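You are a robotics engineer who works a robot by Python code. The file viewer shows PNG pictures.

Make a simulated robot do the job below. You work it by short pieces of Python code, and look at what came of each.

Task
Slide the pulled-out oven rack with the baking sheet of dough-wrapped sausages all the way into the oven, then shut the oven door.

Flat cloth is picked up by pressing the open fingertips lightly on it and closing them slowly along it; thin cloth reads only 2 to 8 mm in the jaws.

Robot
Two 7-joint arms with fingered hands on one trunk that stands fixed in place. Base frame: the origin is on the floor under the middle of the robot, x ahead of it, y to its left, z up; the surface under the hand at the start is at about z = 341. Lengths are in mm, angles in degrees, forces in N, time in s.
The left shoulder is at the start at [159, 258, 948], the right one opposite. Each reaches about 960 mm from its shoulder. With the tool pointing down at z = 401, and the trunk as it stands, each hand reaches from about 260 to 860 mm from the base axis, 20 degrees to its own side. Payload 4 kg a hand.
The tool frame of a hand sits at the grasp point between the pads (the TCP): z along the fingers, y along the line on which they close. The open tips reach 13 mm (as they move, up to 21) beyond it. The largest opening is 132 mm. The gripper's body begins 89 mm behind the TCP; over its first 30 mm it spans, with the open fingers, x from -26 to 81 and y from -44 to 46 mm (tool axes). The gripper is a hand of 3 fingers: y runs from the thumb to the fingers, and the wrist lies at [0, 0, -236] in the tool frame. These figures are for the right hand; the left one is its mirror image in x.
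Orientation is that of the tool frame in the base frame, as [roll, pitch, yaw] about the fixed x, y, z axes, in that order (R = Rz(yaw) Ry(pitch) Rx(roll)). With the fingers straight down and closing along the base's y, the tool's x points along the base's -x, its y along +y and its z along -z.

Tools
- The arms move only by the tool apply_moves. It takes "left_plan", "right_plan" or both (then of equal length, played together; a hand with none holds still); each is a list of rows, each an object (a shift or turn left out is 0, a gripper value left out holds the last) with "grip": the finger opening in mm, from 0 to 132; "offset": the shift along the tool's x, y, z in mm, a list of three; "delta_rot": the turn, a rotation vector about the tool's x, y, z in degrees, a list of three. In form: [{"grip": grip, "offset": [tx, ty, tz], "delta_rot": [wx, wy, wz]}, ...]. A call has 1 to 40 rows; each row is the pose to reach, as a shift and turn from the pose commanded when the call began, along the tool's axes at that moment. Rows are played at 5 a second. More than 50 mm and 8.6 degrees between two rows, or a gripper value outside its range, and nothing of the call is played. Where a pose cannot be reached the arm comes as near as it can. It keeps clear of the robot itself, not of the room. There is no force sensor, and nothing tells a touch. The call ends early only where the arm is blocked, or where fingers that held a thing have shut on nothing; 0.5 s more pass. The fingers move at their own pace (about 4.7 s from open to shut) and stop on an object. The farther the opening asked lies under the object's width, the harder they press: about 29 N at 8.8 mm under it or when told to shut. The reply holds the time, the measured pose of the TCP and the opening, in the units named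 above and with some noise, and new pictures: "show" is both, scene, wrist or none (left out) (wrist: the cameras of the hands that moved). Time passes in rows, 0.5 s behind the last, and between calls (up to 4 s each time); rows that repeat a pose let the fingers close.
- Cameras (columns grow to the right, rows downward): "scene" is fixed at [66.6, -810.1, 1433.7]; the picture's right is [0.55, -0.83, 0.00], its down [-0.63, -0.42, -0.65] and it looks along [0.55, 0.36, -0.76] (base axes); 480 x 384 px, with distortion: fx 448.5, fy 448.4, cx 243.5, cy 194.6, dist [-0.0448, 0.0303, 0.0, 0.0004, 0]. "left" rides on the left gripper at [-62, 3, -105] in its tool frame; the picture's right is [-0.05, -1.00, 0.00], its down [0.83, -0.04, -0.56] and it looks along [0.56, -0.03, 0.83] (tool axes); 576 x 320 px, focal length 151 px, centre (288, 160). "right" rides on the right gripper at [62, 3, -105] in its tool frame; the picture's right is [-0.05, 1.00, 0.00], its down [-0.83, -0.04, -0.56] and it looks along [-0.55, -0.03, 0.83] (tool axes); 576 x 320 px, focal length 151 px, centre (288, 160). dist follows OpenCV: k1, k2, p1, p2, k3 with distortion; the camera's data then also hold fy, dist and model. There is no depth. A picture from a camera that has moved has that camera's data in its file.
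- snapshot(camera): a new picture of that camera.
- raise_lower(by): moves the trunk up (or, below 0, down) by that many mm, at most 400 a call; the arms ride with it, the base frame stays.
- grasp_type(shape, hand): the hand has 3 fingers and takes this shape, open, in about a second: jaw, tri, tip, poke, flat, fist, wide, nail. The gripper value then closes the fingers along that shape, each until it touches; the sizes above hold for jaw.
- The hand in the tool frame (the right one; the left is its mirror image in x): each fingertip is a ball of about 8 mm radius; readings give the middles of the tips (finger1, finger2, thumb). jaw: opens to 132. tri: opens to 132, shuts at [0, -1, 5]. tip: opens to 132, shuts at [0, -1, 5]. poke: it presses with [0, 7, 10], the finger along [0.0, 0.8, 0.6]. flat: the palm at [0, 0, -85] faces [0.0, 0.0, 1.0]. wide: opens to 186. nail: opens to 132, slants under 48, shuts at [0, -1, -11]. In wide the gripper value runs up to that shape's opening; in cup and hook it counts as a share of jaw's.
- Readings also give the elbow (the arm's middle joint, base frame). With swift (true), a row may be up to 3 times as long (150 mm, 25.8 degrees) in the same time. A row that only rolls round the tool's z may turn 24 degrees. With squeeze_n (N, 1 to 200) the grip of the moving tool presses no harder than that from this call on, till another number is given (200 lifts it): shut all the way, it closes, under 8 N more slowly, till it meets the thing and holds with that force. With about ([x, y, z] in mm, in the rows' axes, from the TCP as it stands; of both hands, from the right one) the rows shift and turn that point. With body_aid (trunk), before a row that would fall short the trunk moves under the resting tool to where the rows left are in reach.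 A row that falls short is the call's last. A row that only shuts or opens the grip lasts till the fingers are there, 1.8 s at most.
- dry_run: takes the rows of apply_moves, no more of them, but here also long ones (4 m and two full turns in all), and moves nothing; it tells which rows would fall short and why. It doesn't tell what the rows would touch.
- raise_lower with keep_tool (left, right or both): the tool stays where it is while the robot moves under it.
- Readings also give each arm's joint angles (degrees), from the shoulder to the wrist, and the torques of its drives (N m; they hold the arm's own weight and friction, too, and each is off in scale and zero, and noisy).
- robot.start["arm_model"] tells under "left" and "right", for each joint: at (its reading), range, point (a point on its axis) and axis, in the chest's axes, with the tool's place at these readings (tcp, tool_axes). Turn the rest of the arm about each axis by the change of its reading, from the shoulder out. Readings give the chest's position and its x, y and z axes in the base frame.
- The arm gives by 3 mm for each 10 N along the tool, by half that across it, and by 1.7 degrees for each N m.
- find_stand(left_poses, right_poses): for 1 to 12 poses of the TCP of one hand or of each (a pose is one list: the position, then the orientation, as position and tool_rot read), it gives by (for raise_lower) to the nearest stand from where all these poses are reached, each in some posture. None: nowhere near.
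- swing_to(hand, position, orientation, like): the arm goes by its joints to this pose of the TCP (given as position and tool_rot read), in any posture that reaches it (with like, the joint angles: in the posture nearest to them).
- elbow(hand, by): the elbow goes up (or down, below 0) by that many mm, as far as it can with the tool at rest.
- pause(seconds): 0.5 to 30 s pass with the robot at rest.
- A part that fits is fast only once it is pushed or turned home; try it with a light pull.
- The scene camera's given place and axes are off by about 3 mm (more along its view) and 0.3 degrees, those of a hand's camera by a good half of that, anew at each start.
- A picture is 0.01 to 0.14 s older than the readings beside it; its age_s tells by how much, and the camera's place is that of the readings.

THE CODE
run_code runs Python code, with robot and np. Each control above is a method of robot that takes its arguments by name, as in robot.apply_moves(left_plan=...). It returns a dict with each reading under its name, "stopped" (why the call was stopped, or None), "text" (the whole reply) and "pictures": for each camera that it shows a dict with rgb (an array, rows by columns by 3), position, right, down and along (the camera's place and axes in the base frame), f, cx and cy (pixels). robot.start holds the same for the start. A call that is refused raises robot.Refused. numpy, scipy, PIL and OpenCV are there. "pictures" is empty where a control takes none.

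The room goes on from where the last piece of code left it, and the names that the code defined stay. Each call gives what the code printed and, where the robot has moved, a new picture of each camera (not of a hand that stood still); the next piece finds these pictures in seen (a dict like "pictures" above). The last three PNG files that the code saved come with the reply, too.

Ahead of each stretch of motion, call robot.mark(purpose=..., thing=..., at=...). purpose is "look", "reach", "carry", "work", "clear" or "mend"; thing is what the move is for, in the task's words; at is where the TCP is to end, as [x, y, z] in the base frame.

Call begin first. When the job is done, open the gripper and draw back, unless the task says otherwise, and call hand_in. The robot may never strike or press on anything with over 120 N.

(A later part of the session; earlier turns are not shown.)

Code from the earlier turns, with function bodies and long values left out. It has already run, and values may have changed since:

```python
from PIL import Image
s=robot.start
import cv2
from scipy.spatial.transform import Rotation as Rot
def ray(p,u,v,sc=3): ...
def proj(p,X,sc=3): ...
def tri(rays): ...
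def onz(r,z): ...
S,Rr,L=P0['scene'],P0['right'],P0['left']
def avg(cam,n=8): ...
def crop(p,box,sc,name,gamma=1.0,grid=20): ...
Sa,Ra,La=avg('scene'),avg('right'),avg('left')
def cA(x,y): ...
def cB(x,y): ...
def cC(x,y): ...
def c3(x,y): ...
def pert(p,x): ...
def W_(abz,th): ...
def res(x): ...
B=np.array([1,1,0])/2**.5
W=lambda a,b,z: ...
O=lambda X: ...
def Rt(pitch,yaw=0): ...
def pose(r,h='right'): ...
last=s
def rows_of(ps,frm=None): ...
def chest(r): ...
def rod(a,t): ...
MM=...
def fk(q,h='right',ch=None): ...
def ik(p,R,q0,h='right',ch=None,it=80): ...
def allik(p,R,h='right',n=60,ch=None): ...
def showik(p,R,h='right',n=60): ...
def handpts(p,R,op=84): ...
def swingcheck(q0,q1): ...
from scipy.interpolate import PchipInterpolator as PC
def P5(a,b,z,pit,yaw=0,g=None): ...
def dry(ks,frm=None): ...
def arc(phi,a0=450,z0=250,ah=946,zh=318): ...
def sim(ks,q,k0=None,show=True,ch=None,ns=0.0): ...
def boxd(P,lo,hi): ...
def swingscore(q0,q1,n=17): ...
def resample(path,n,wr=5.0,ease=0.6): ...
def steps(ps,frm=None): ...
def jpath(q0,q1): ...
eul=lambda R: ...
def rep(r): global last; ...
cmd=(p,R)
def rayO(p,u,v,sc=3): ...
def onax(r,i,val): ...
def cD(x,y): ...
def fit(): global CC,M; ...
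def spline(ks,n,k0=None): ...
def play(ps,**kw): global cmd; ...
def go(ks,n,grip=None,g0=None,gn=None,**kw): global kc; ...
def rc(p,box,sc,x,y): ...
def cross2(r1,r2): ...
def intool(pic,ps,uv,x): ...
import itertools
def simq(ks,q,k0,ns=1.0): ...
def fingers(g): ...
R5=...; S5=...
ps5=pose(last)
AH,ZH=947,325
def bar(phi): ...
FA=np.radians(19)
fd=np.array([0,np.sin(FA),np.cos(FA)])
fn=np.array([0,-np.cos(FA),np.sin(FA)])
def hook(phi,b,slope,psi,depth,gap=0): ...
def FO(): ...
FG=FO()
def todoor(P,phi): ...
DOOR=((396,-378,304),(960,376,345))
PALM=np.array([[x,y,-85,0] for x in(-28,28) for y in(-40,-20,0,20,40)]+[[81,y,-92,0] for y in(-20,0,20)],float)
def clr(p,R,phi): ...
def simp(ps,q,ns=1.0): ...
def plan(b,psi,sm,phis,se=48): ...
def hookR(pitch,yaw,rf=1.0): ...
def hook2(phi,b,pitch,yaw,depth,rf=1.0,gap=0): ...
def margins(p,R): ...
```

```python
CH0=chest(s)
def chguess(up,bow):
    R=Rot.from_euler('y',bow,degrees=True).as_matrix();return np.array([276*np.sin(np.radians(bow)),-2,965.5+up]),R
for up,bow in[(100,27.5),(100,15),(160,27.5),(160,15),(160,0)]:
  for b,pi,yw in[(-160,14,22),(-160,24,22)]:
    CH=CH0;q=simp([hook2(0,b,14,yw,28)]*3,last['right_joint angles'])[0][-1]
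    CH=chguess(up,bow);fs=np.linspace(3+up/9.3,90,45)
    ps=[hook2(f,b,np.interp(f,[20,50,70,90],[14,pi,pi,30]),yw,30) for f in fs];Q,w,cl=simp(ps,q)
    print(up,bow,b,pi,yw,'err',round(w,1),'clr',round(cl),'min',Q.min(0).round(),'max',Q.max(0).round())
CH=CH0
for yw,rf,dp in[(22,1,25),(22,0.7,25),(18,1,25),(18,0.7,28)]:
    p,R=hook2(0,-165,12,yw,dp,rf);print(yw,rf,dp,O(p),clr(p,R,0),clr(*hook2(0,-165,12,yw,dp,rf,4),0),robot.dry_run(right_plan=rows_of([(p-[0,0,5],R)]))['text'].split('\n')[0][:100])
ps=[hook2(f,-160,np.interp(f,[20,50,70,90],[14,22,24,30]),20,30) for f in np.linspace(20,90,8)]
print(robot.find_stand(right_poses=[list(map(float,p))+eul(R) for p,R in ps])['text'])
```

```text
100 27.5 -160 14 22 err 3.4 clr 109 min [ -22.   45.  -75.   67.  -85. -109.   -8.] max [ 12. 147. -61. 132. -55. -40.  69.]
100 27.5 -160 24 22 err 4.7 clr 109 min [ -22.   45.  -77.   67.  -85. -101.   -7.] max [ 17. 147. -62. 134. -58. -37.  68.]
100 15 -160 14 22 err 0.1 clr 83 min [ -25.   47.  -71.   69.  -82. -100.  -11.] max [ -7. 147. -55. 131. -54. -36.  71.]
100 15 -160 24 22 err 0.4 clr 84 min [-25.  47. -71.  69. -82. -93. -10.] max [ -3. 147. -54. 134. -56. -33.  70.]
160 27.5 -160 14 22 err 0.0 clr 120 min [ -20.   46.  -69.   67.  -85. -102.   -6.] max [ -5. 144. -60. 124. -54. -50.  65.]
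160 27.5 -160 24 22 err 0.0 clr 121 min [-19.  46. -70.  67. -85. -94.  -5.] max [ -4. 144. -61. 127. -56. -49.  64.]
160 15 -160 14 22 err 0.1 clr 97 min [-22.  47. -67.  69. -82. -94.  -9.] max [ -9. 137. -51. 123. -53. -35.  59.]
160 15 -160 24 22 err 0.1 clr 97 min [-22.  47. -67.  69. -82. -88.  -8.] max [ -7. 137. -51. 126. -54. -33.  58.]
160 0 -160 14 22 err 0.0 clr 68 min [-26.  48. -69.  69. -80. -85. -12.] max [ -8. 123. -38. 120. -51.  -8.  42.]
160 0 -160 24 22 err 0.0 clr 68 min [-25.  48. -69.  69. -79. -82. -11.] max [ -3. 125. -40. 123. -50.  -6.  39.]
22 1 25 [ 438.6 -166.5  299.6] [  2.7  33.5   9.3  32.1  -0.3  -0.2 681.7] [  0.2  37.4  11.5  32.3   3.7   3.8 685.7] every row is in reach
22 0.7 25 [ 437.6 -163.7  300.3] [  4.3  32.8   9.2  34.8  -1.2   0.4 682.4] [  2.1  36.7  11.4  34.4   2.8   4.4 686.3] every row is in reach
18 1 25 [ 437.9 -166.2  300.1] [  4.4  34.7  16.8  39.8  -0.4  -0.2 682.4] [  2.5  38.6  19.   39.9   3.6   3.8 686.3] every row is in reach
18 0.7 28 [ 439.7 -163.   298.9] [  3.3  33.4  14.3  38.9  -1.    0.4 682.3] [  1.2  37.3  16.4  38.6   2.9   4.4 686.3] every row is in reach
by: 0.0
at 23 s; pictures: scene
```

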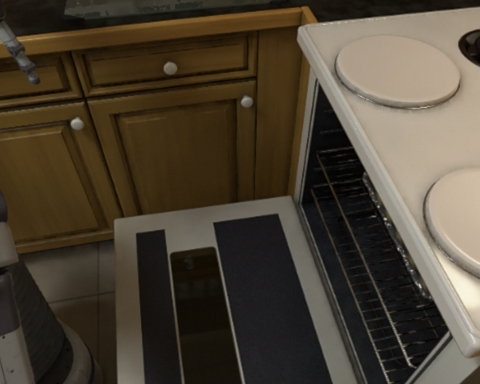

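```python
from scipy.spatial.transform import Slerp
BB,YW=-160,20
pe,Re=hook2(0,BB,12,YW,20,0.85,2.5)
print(O(pe),clr(pe,Re,0),O(pe+np.array([[12,74,5],[-12,74,5],[0,-75,4]])@Re.T))
n=16;sl=Slerp([0,1],Rot.from_matrix([cmd[1],Re]));o0=O(cmd[0]);oe=O(pe);sm=lambda t:np.clip(t,0,1)**2*(3-2*np.clip(t,0,1))
ps=[]
for i in range(1,n+1):
    u=sm(i/10);a=float(PC([0,8,13,16],[o0[0],371,oe[0]-14,oe[0]])(i))
    ps.append((W(a,o0[1]+(oe[1]-o0[1])*u,o0[2]+(oe[2]-o0[2])*u),sl(u).as_matrix(),min(132,85+i*7)))
print([round(clr(p,R,0)[[0,4,5]].min()) for p,R,g in ps])
robot.mark(purpose='reach',thing='oven door handle',at=[float(v) for v in pe])
r=play(ps)
R6=avg('right',3);crop(R6,(0,0,576,320),3,'a.png',0.7)
```

```text
[ 432.6 -161.9  300.6] [  6.7  36.9  18.3  41.7   2.    3.2 685.6] [[ 422.3 -165.   226.2]
 [ 415.  -142.5  230.2]
 [ 455.  -167.1  372.1]]
[38, 36, 34, 32, 29, 25, 23, 20, 19, 18, 16, 14, 11, 7, 4, 2]
t 26.6 stop None abz [ 432.  -161.9  299.8] err [-0.6  0.  -0.8] pitch 12.1 yaw 20.0 g 132.1
 q [-4.2, 38.8, -64.9, 57.8, -85.6, -93.3, -0.2] el [ 337.1 -299.   701.3] 
 tq [-6.71, 5.1, -2.43, 1.55, -0.3, -0.68, 0.15] chest [128.9, -0.6, 965.4] tips [[11.9, 73.4, 5.1], [-12.4, 74.0, 5.8], [-0.1, -76.0, 3.4]]
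["right joints allow a turn about the tool's z of: [170.0, -170.0]"]
at 27 s; pictures: scene, right, a.png
```

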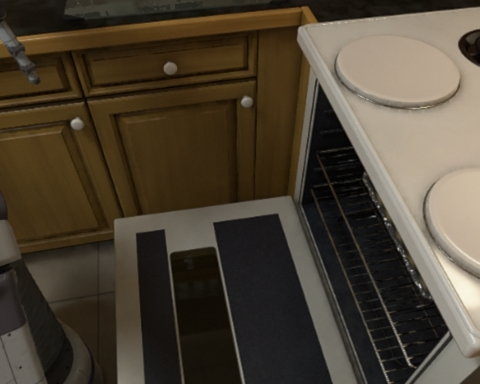

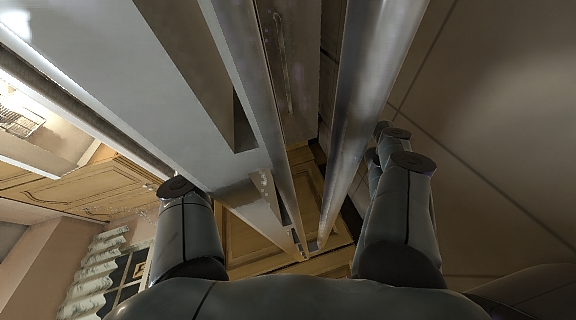

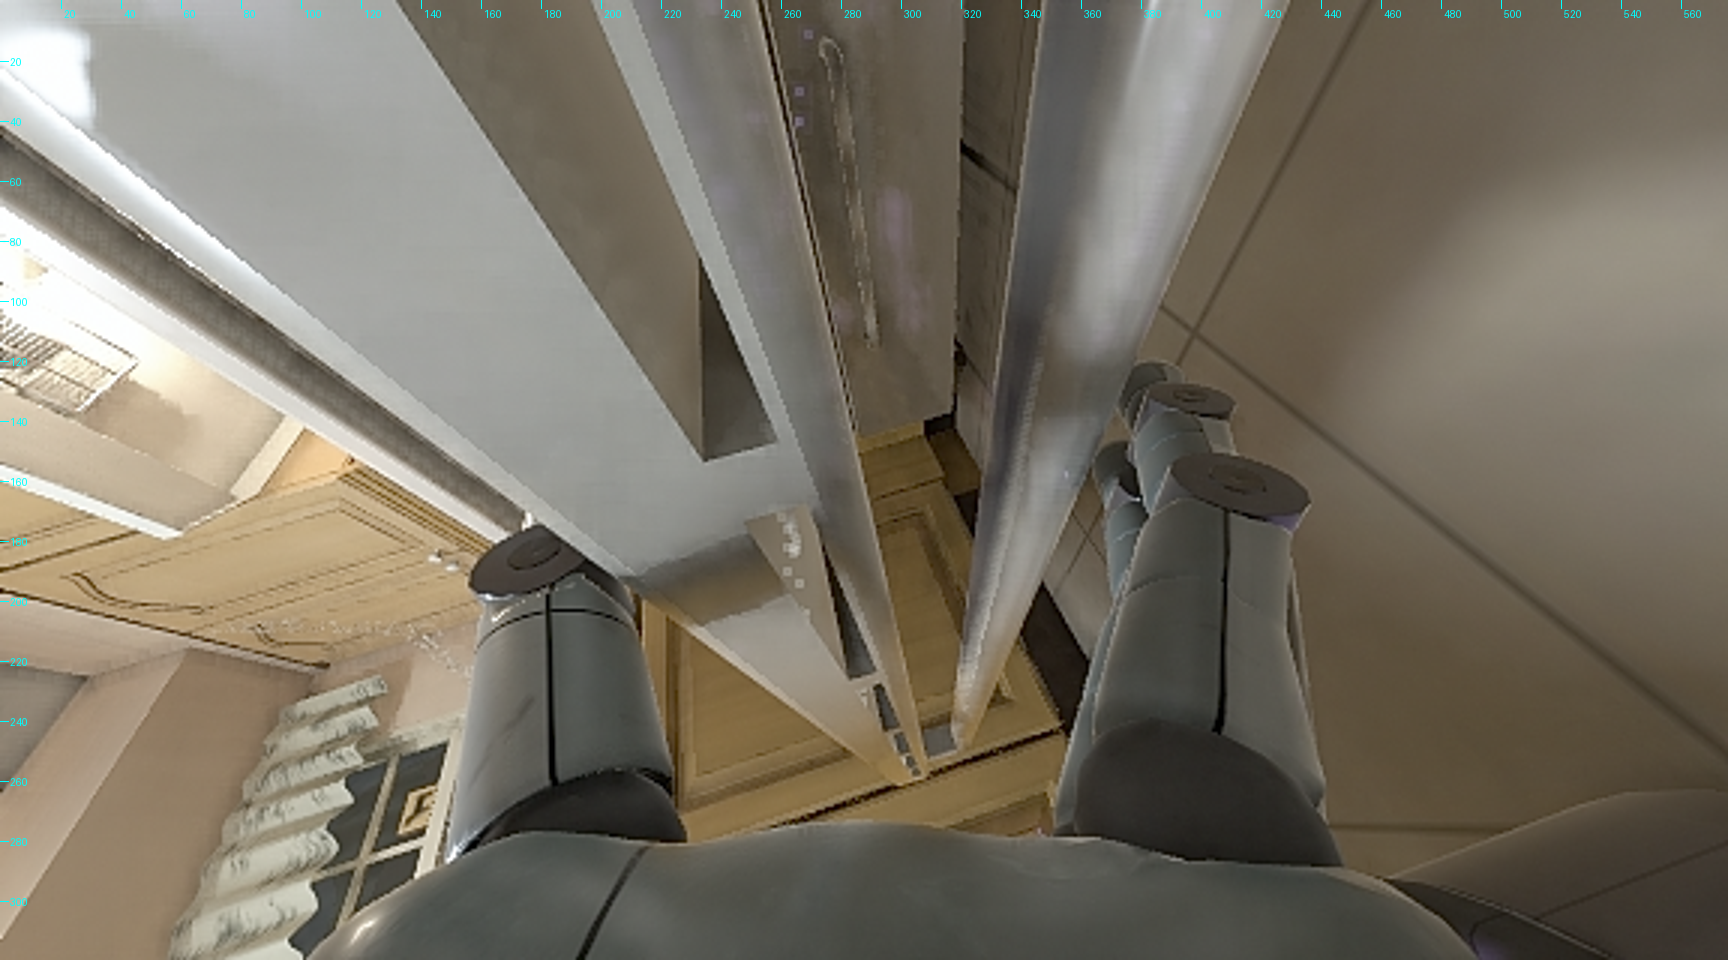

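```python
print('cam',O(R6['position']))
for nm,a,b in[('slot top',(793,60),(560,215)),('slot bot',(840,60),(700,250)),('door top',(722,300),(350,355)),('door bot',(870,200),(822,300)),('h top',(935,300),(1004,300)),('h bot',(1005,300),(1163,300))]:
    r5,r6=rayO(R5,*a),rayO(R6,*b);print(nm,cross2(r5,r6),'slopes',np.degrees(np.arctan2(r5[1][2],r5[1][0])).round(1),np.degrees(np.arctan2(r6[1][2],r6[1][0])).round(1),onax(r6,0,397),onax(r6,0,412))
p,R=pose(last);print(O(p+np.array(last['right_fingertips'])@R.T),O(p+np.array([[12,66.5,-20],[-12,66.5,-20],[12,55,-51],[-12,55,-51],[0,-57,-48],[0,-34,-90]])@R.T))
```

```text
cam [ 353.8 -253.9  308.5]
slot top [ 391.9 -229.6  321.4] slopes -8.3 18.7 [ 397.  -241.2  323.1] [ 412.  -236.8  328.2]
slot bot [ 390.3 -230.   313.2] slopes -12.8 7.4 [ 397.  -236.1  314.1] [ 412.  -229.9  316.1]
door top [ 394.5 -181.5  343.1] slopes 3.4 40.3 [ 397.  -235.3  345.2] [ 412.  -228.8  357.9]
door bot [ 394.3 -203.8  304.8] slopes -16.6 -5.2 [ 397.  -228.4  304.6] [ 412.  -219.5  303.2]
h top [ 436.8 -140.4  261.1] slopes -26.8 -29.7 [ 397.  -222.2  283.8] [ 412.  -211.2  275.3]
h bot [ 407.7 -160.1  249. ] slopes -36.1 -47.8 [ 397.  -215.3  260.8] [ 412.  -201.9  244.2]
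[[ 421.8 -165.   226. ]
 [ 414.9 -141.9  229.3]
 [ 454.2 -167.2  372.4]] [[ 400.5 -174.1  237.9]
 [ 393.2 -151.6  241.9]
 [ 374.9 -185.5  255.5]
 [ 367.6 -163.   259.5]
 [ 402.2 -182.8  364.8]
 [ 357.9 -194.9  351.5]]
at 27 s; pictures: none, as the robot has not moved
```

```python
robot.mark(purpose='work',thing='oven door',at=[float(v) for v in hook2(90,BB,26,YW,32,0.85)[0]])
ps=[hook2(f,BB,12,YW,dp,0.85,gp)+(g,) for f,dp,gp,g in[(0,20,0,132),(0.5,21,-2,132),(1.5,22,-2,132),(3,24,-2,132),(4.5,26,-2,132),(5.6,27,-2,128),(6,28,-2,125)]]
r=play(ps)
R7=avg('right',3);crop(R7,(0,0,576,320),3,'a.png',0.7)
def dpt(a,b,z,phi): x,y=arc(phi,a,z,AH,ZH);return W(x,b,y)
def overlay(pic,phi,name,sc=3,cam=None):
    from PIL import ImageDraw
    a=np.clip(255*(np.asarray(pic['rgb'],float)/255)**0.7,0,255).astype(np.uint8);im=Image.fromarray(a);im=im.resize((im.width*sc,im.height*sc),Image.BICUBIC);d=ImageDraw.Draw(im)
    for a_,b_ in[(398.9,374.6),(461.4,308),(549.2,308),(696.4,308),(898.6,308),(398.9,-378)]:
        u,v,z=proj(cam or pic,dpt(a_,b_,339.6,phi),sc)[0];d.ellipse([u-3,v-3,u+3,v+3],outline=(255,0,0))
    im.save(name)
S7=avg('scene',3);overlay(S7,6,'b.png',cam=CC['S'])
```

```text
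t 28.5 stop None abz [ 428.6 -161.2  353.9] err [-8.9 -2.2 -2.6] pitch 13.5 yaw 20.2 g 127.2
 q [-8.5, 48.0, -66.1, 74.3, -83.4, -95.9, -6.6] el [ 365.6 -329.9  740.1] 
 tq [-1.09, 10.35, 4.33, 2.15, -0.03, -3.59, 0.2] chest [126.2, -1.3, 966.3] tips [[13.2, 67.7, 6.5], [-12.2, 68.1, 7.4], [0.6, -49.2, 10.1]]
["right joints allow a turn about the tool's z of: [170.0, -160.0]"]
at 28 s; pictures: scene, right, a.png, b.png
```

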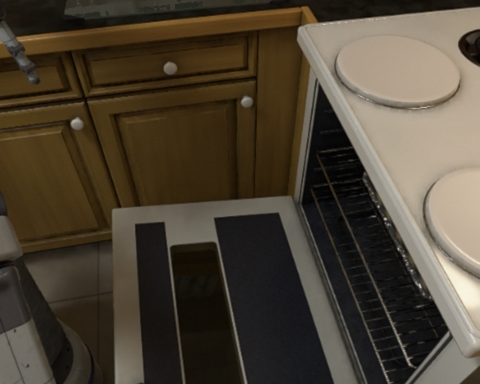

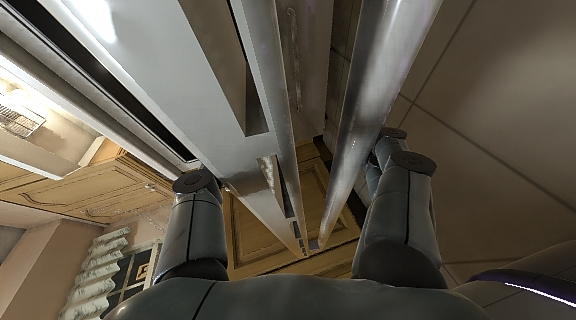

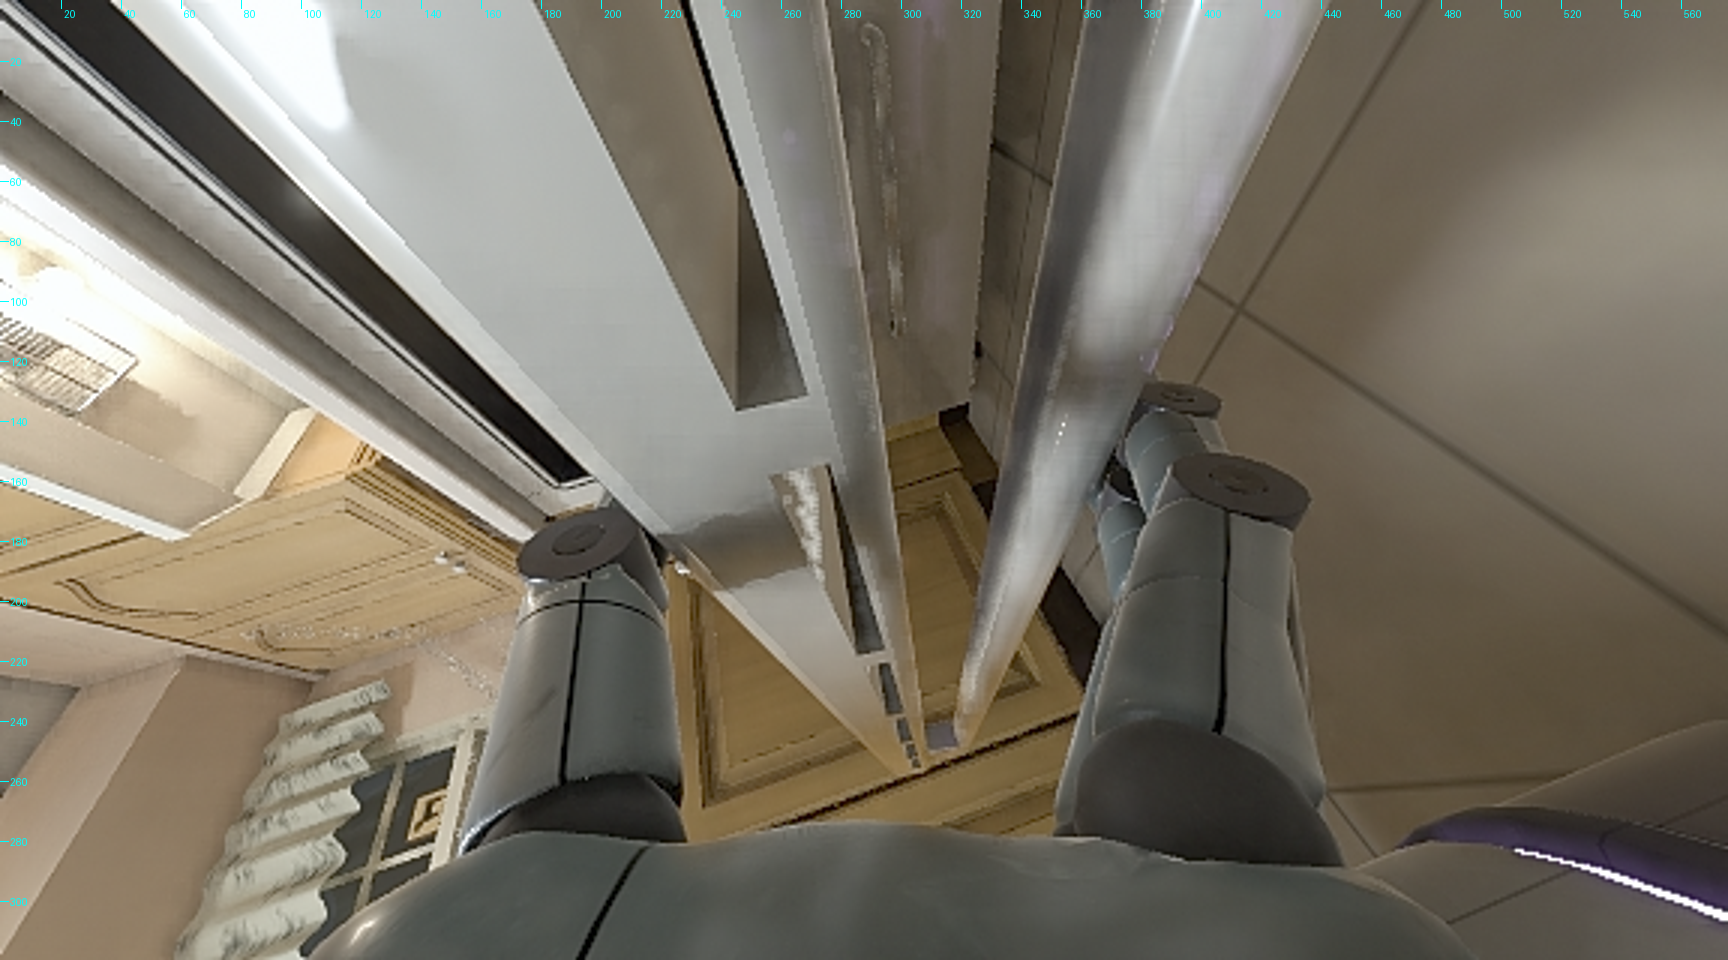

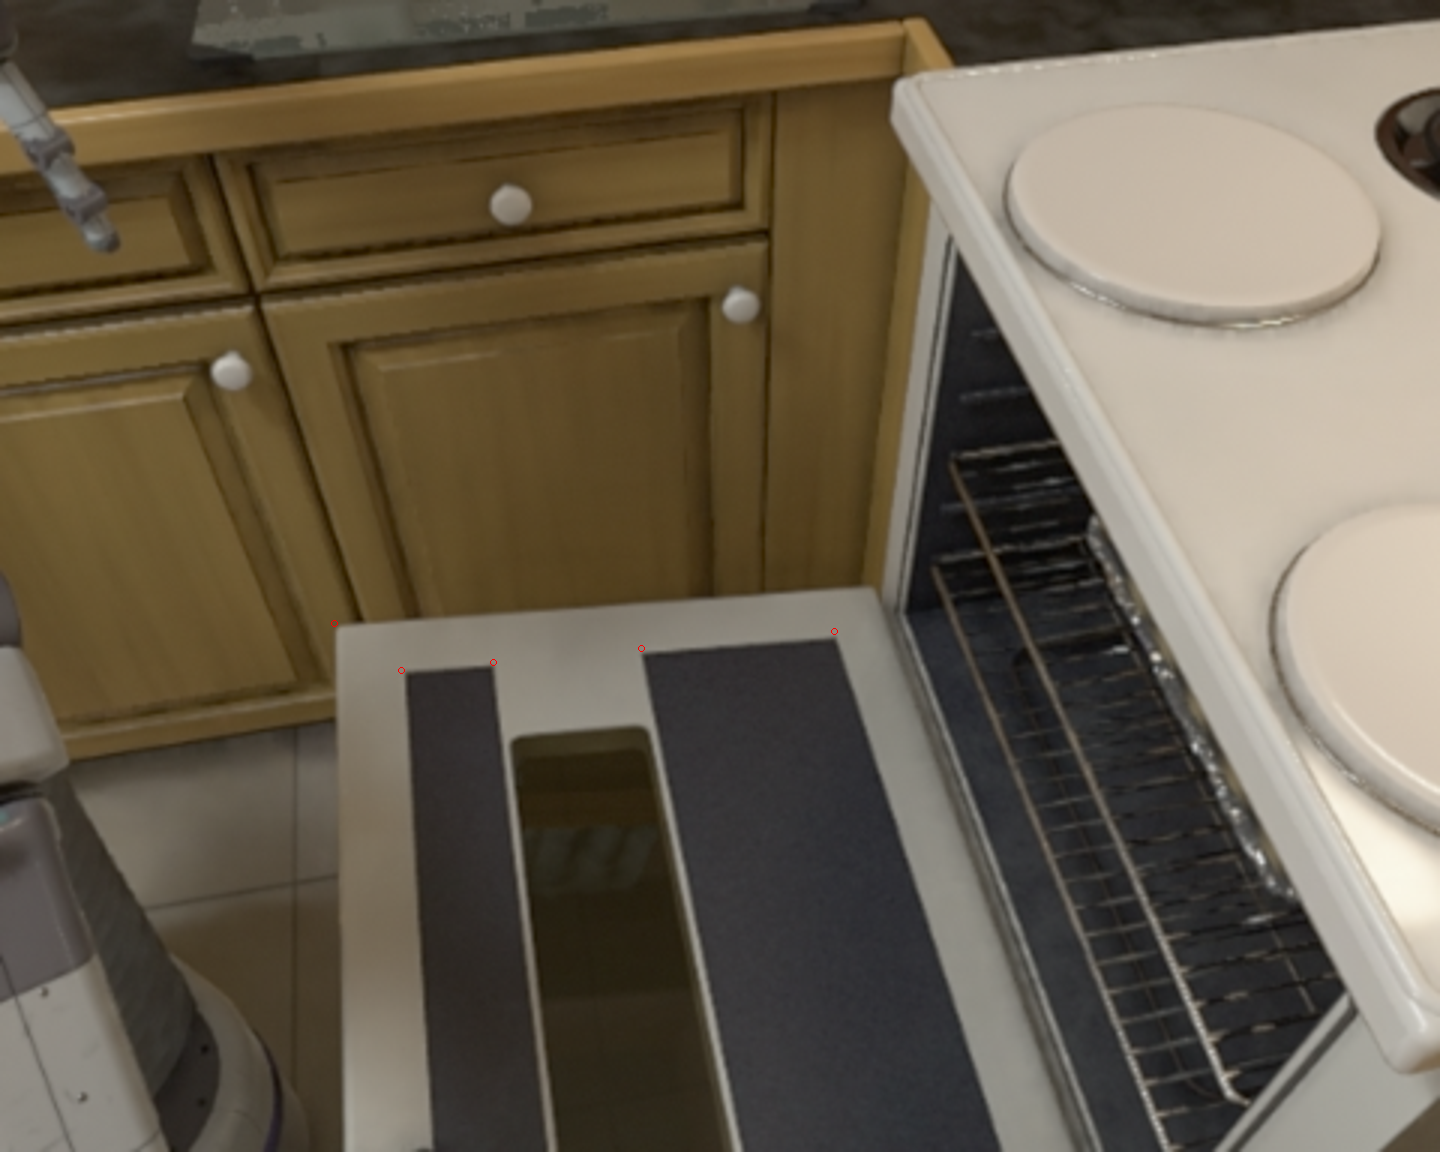

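```python
r=robot.raise_lower(by=120);cmd=(cmd[0]+[0,0,120],cmd[1]);rep(r);print(r['text'])
CH=chest(r)
R8=avg('right',3);crop(R8,(0,0,576,320),3,'a.png',0.7)
S8=avg('scene',3);overlay(S8,18,'b.png',cam=CC['S'])
```

```text
t 30.5 stop None abz [ 436.8 -159.3  473.3] err [-0.7 -0.3 -3.2] pitch 12.0 yaw 20.3 g 125.7
 q [-18.6, 42.2, -54.8, 68.1, -89.2, -85.2, -7.4] el [ 303.7 -357.9  867.3] 
 tq [-3.73, 5.97, 0.75, 4.74, -1.28, -2.74, 0.31] chest [58.8, -2.0, 1112.6] tips [[12.3, 67.0, 6.9], [-11.6, 68.6, 5.7], [-0.1, -72.3, 4.8]]
clock: 30.5
left_position: [410.4, -69.6, 1105.2]
left_tool_rot: [-179.9, -0.3, -179.9]
left_gripper_width: 131.8
left_shape: jaw
left_fingertips: [[-11.8, 73.6, 4.6], [12.5, 74.2, 5.0], [-0.5, -75.0, 4.0]]
left_joint angles: [118.6, 8.2, -69.7, 89.1, -75.3, 111.6, -3.6]
left_joint torques: [18.47, 0.02, 9.43, -1.22, 0.98, 0.19, 0.05]
left_elbow: [420.9, 276.6, 1199.0]
right_position: [196.2, -421.5, 473.3]
right_tool_rot: [-102.2, 9.3, -116.7]
right_gripper_width: 125.7
right_shape: jaw
right_fingertips: [[12.3, 67.0, 6.9], [-11.6, 68.6, 5.7], [-0.1, -72.3, 4.8]]
right_joint angles: [-18.6, 42.2, -54.8, 68.1, -89.2, -85.2, -7.4]
right_joint torques: [-3.73, 5.97, 0.75, 4.74, -1.28, -2.74, 0.31]
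right_elbow: [-38.3, -467.8, 867.3]
trunk travel left (down, up): [-149.0, 313.0]
chest position: [58.8, -2.0, 1112.6]
chest axes: [[0.9677, 0.0007, -0.252], [-0.0002, 1.0, 0.0021], [0.252, -0.0019, 0.9677]]
at 30 s; pictures: scene, right, left, a.png, b.png
```

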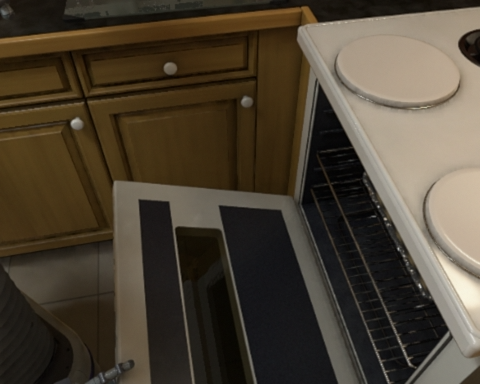

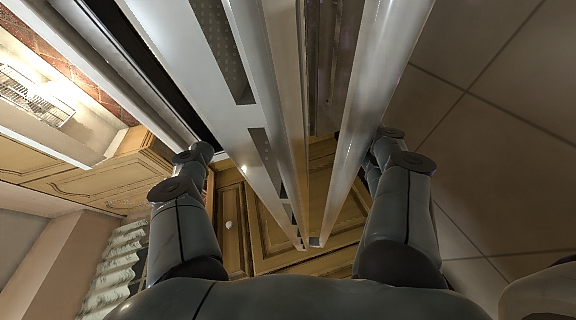

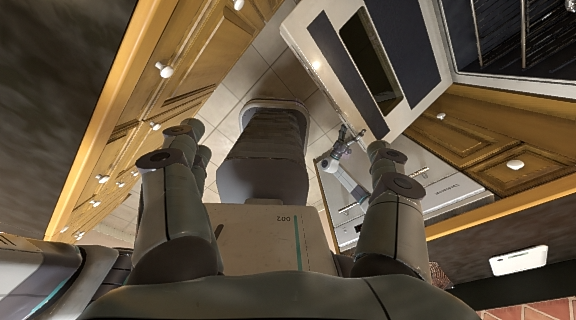

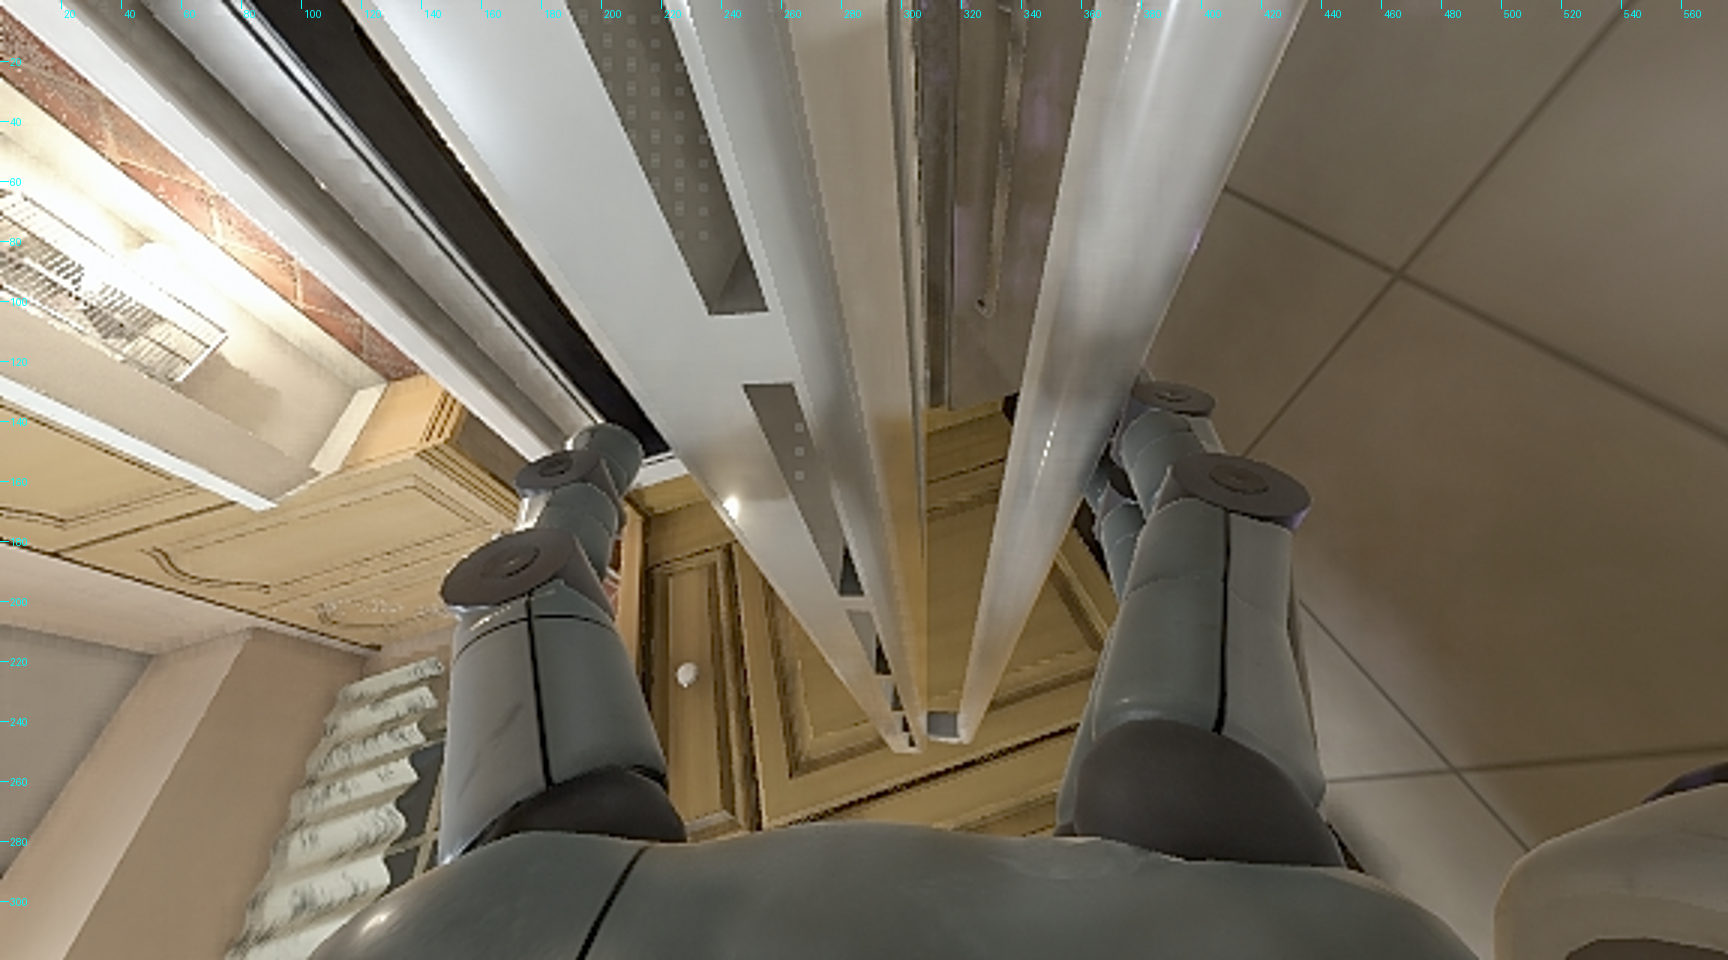

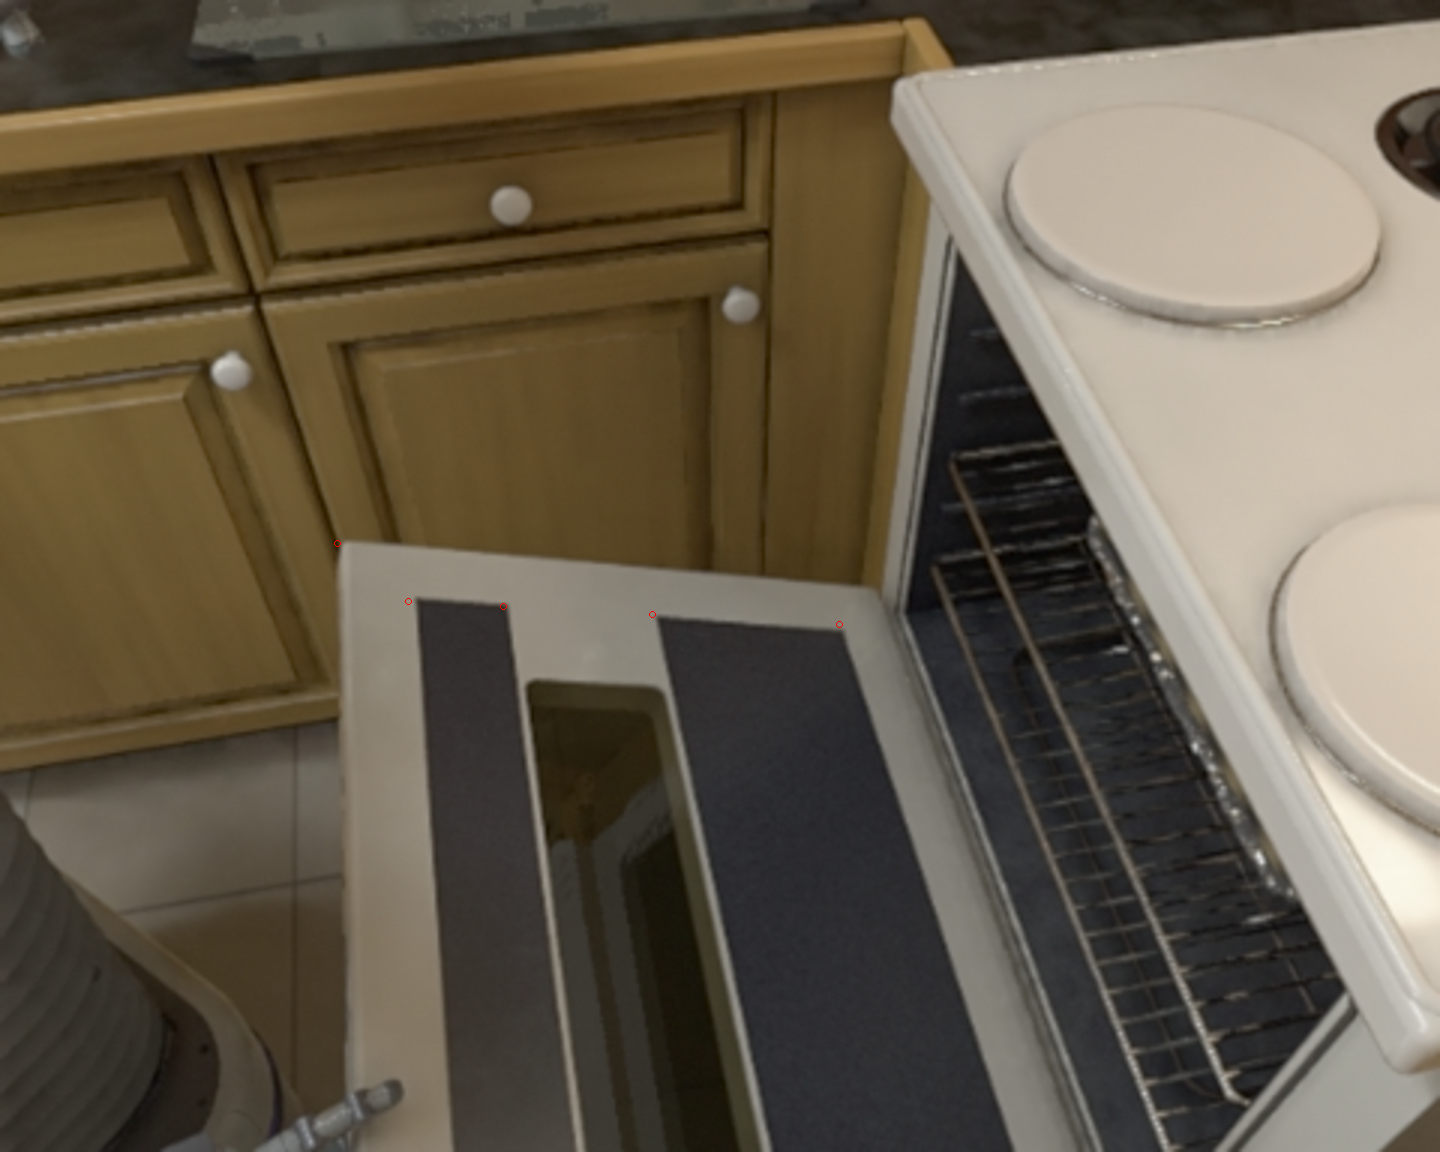

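```python
def corners(pic,guess):
    g=np.asarray(pic['rgb'],np.float32).mean(2);c=(np.array(guess,np.float32)/3-0.5).reshape(-1,1,2)
    return cv2.cornerSubPix(g,c,(4,4),(-1,-1),(3,50,0.001)).reshape(-1,2)
def doorpts(pic,guess,cam): return np.array([onax(rayO(cam,u,v,1),1,308)[[0,2]] for u,v in corners(pic,guess)])
def rigid(P,Q):
    p,q=P-P.mean(0),Q-Q.mean(0);t=np.arctan2((p[:,0]*q[:,1]-p[:,1]*q[:,0]).sum(),(p*q).sum());R=np.array([[np.cos(t),-np.sin(t)],[np.sin(t),np.cos(t)]])
    return -np.degrees(t),np.linalg.solve(np.eye(2)-R,Q.mean(0)-R@P.mean(0)),np.abs(q-p@R.T).max()
G0=[(409,702),(494,688),(640,668),(834,642)];G8=[(416,598),(508,604),(657,617),(843,630)]
for cam in(S,CC['S']):
    D0=doorpts(S5,G0,cam);D8=doorpts(S8,G8,cam);print(D0.T,rigid(D0,D8))
f0=18.3;cb=cmd[1].T@(W(bar(f0)[0],BB,bar(f0)[1])-cmd[0]);print('bar in tool',cb)
def onarc(f,pit,yw=20,rf=0.85,dc=(0,0,0)):
    R=hookR(pit,yw,rf);a,z=bar(f);return W(a,BB,z)-R@(cb+dc),R
for ym,pm in[(20,22),(12,22),(12,30),(5,22)]:
    fs=np.linspace(f0,90,45);ps=[onarc(f,np.interp(f,[f0,50,90],[12,pm,28]),np.interp(f,[f0,32,90],[20,ym,ym])) for f in fs];Q,w,cl=simp(ps,last['right_joint angles'])
    print(ym,pm,'err',round(w,1),'clr',round(cl),Q.min(0).round(),Q.max(0).round(),robot.dry_run(right_plan=rows_of(ps[2::2]))['text'].split('\n')[0][:100])
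    print('  ',[O(fk(q)[2][3]).round().tolist() for q in Q[:16:3]]);print('  ',clr(*ps[20],fs[20]),clr(*ps[-1],90),O(ps[-1][0]))
```

```text
[[463.2 547.3 694.4 899.5]
 [352.4 350.  343.3 335.8]] (np.float64(17.78595704201416), array([953. , 316.2]), np.float64(0.9960162495414693))
[[462.9 547.2 694.9 900.5]
 [343.4 341.5 335.5 329.1]] (np.float64(17.90371329021914), array([954.3, 309.8]), np.float64(0.9107848327182921))
bar in tool [ 4.  49.5 -4.6]
20 22 err 0.0 clr 71 [-38.  43. -64.  69. -89. -94. -16.] [-12. 146. -47. 131. -48. -38.  55.] every row is in reach
   [[305.0, -359.0, 869.0], [331.0, -383.0, 906.0], [361.0, -397.0, 944.0], [397.0, -400.0, 984.0], [439.0, -389.0, 1028.0], [488.0, -359.0, 1075.0]]
   [ 32.2  53.6  60.7  47.4   0.8   1.7 308.9] [75.2 39.2 88.5 50.4 -1.4 -0.7 26.2] [ 909.1 -158.   897.2]
12 22 err 0.0 clr 69 [-42.  43. -61.  69. -89. -97. -24.] [ -9. 146. -42. 136. -38. -32.  34.] every row is in reach
   [[305.0, -359.0, 869.0], [325.0, -382.0, 902.0], [347.0, -397.0, 935.0], [376.0, -403.0, 968.0], [418.0, -398.0, 1010.0], [470.0, -372.0, 1059.0]]
   [ 33.4  53.3  74.3  60.    1.3   1.6 311.2] [ 76.8  38.9 101.7  62.3  -1.4  -1.   27.8] [ 908.4 -157.1  897.6]
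12 30 err 0.0 clr 70 [-41.  43. -62.  69. -89. -92. -24.] [ -7. 146. -42. 137. -39. -31.  32.] every row is in reach
   [[305.0, -359.0, 869.0], [327.0, -384.0, 906.0], [354.0, -399.0, 941.0], [387.0, -403.0, 980.0], [437.0, -391.0, 1028.0], [498.0, -349.0, 1084.0]]
   [ 28.3  55.4  68.7  60.3   0.6   2.1 299.1] [ 76.8  38.9 101.7  62.3  -1.4  -1.   27.8] [ 908.4 -157.1  897.6]
5 22 err 0.0 clr 67 [ -45.   43.  -59.   69.  -89. -101.  -31.] [ -7. 145. -36. 139. -28. -32.  15.] every row is in reach
   [[305.0, -359.0, 869.0], [319.0, -381.0, 899.0], [335.0, -395.0, 926.0], [356.0, -404.0, 953.0], [395.0, -405.0, 993.0], [447.0, -387.0, 1040.0]]
   [ 33.9  53.2  82.2  64.1   1.2   1.3 312.1] [ 77.4  39.1 109.   66.1  -1.2  -1.2  28.4] [ 908.2 -156.4  897.7]
at 30 s; pictures: scene
```

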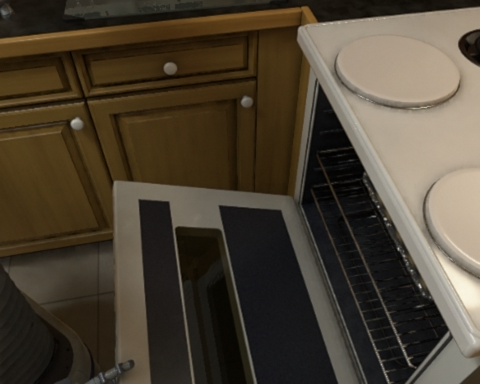

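```python
L8=avg('left',4);crop(L8,(300,100,576,320),6,'a.png',0.6);crop(La,(400,190,576,320),8,'b.png',0.6);crop(Ra,(0,0,100,170),8,'c.png',0.7);print(O(L8['position']),O(La['position']),O(Ra['position']))
```

```text
[ 381.8  286.7 1210. ] [ 380.6  284.3 1092.7] [ 551.8 -152.3 1164. ]
at 30 s; pictures: a.png, b.png, c.png
```

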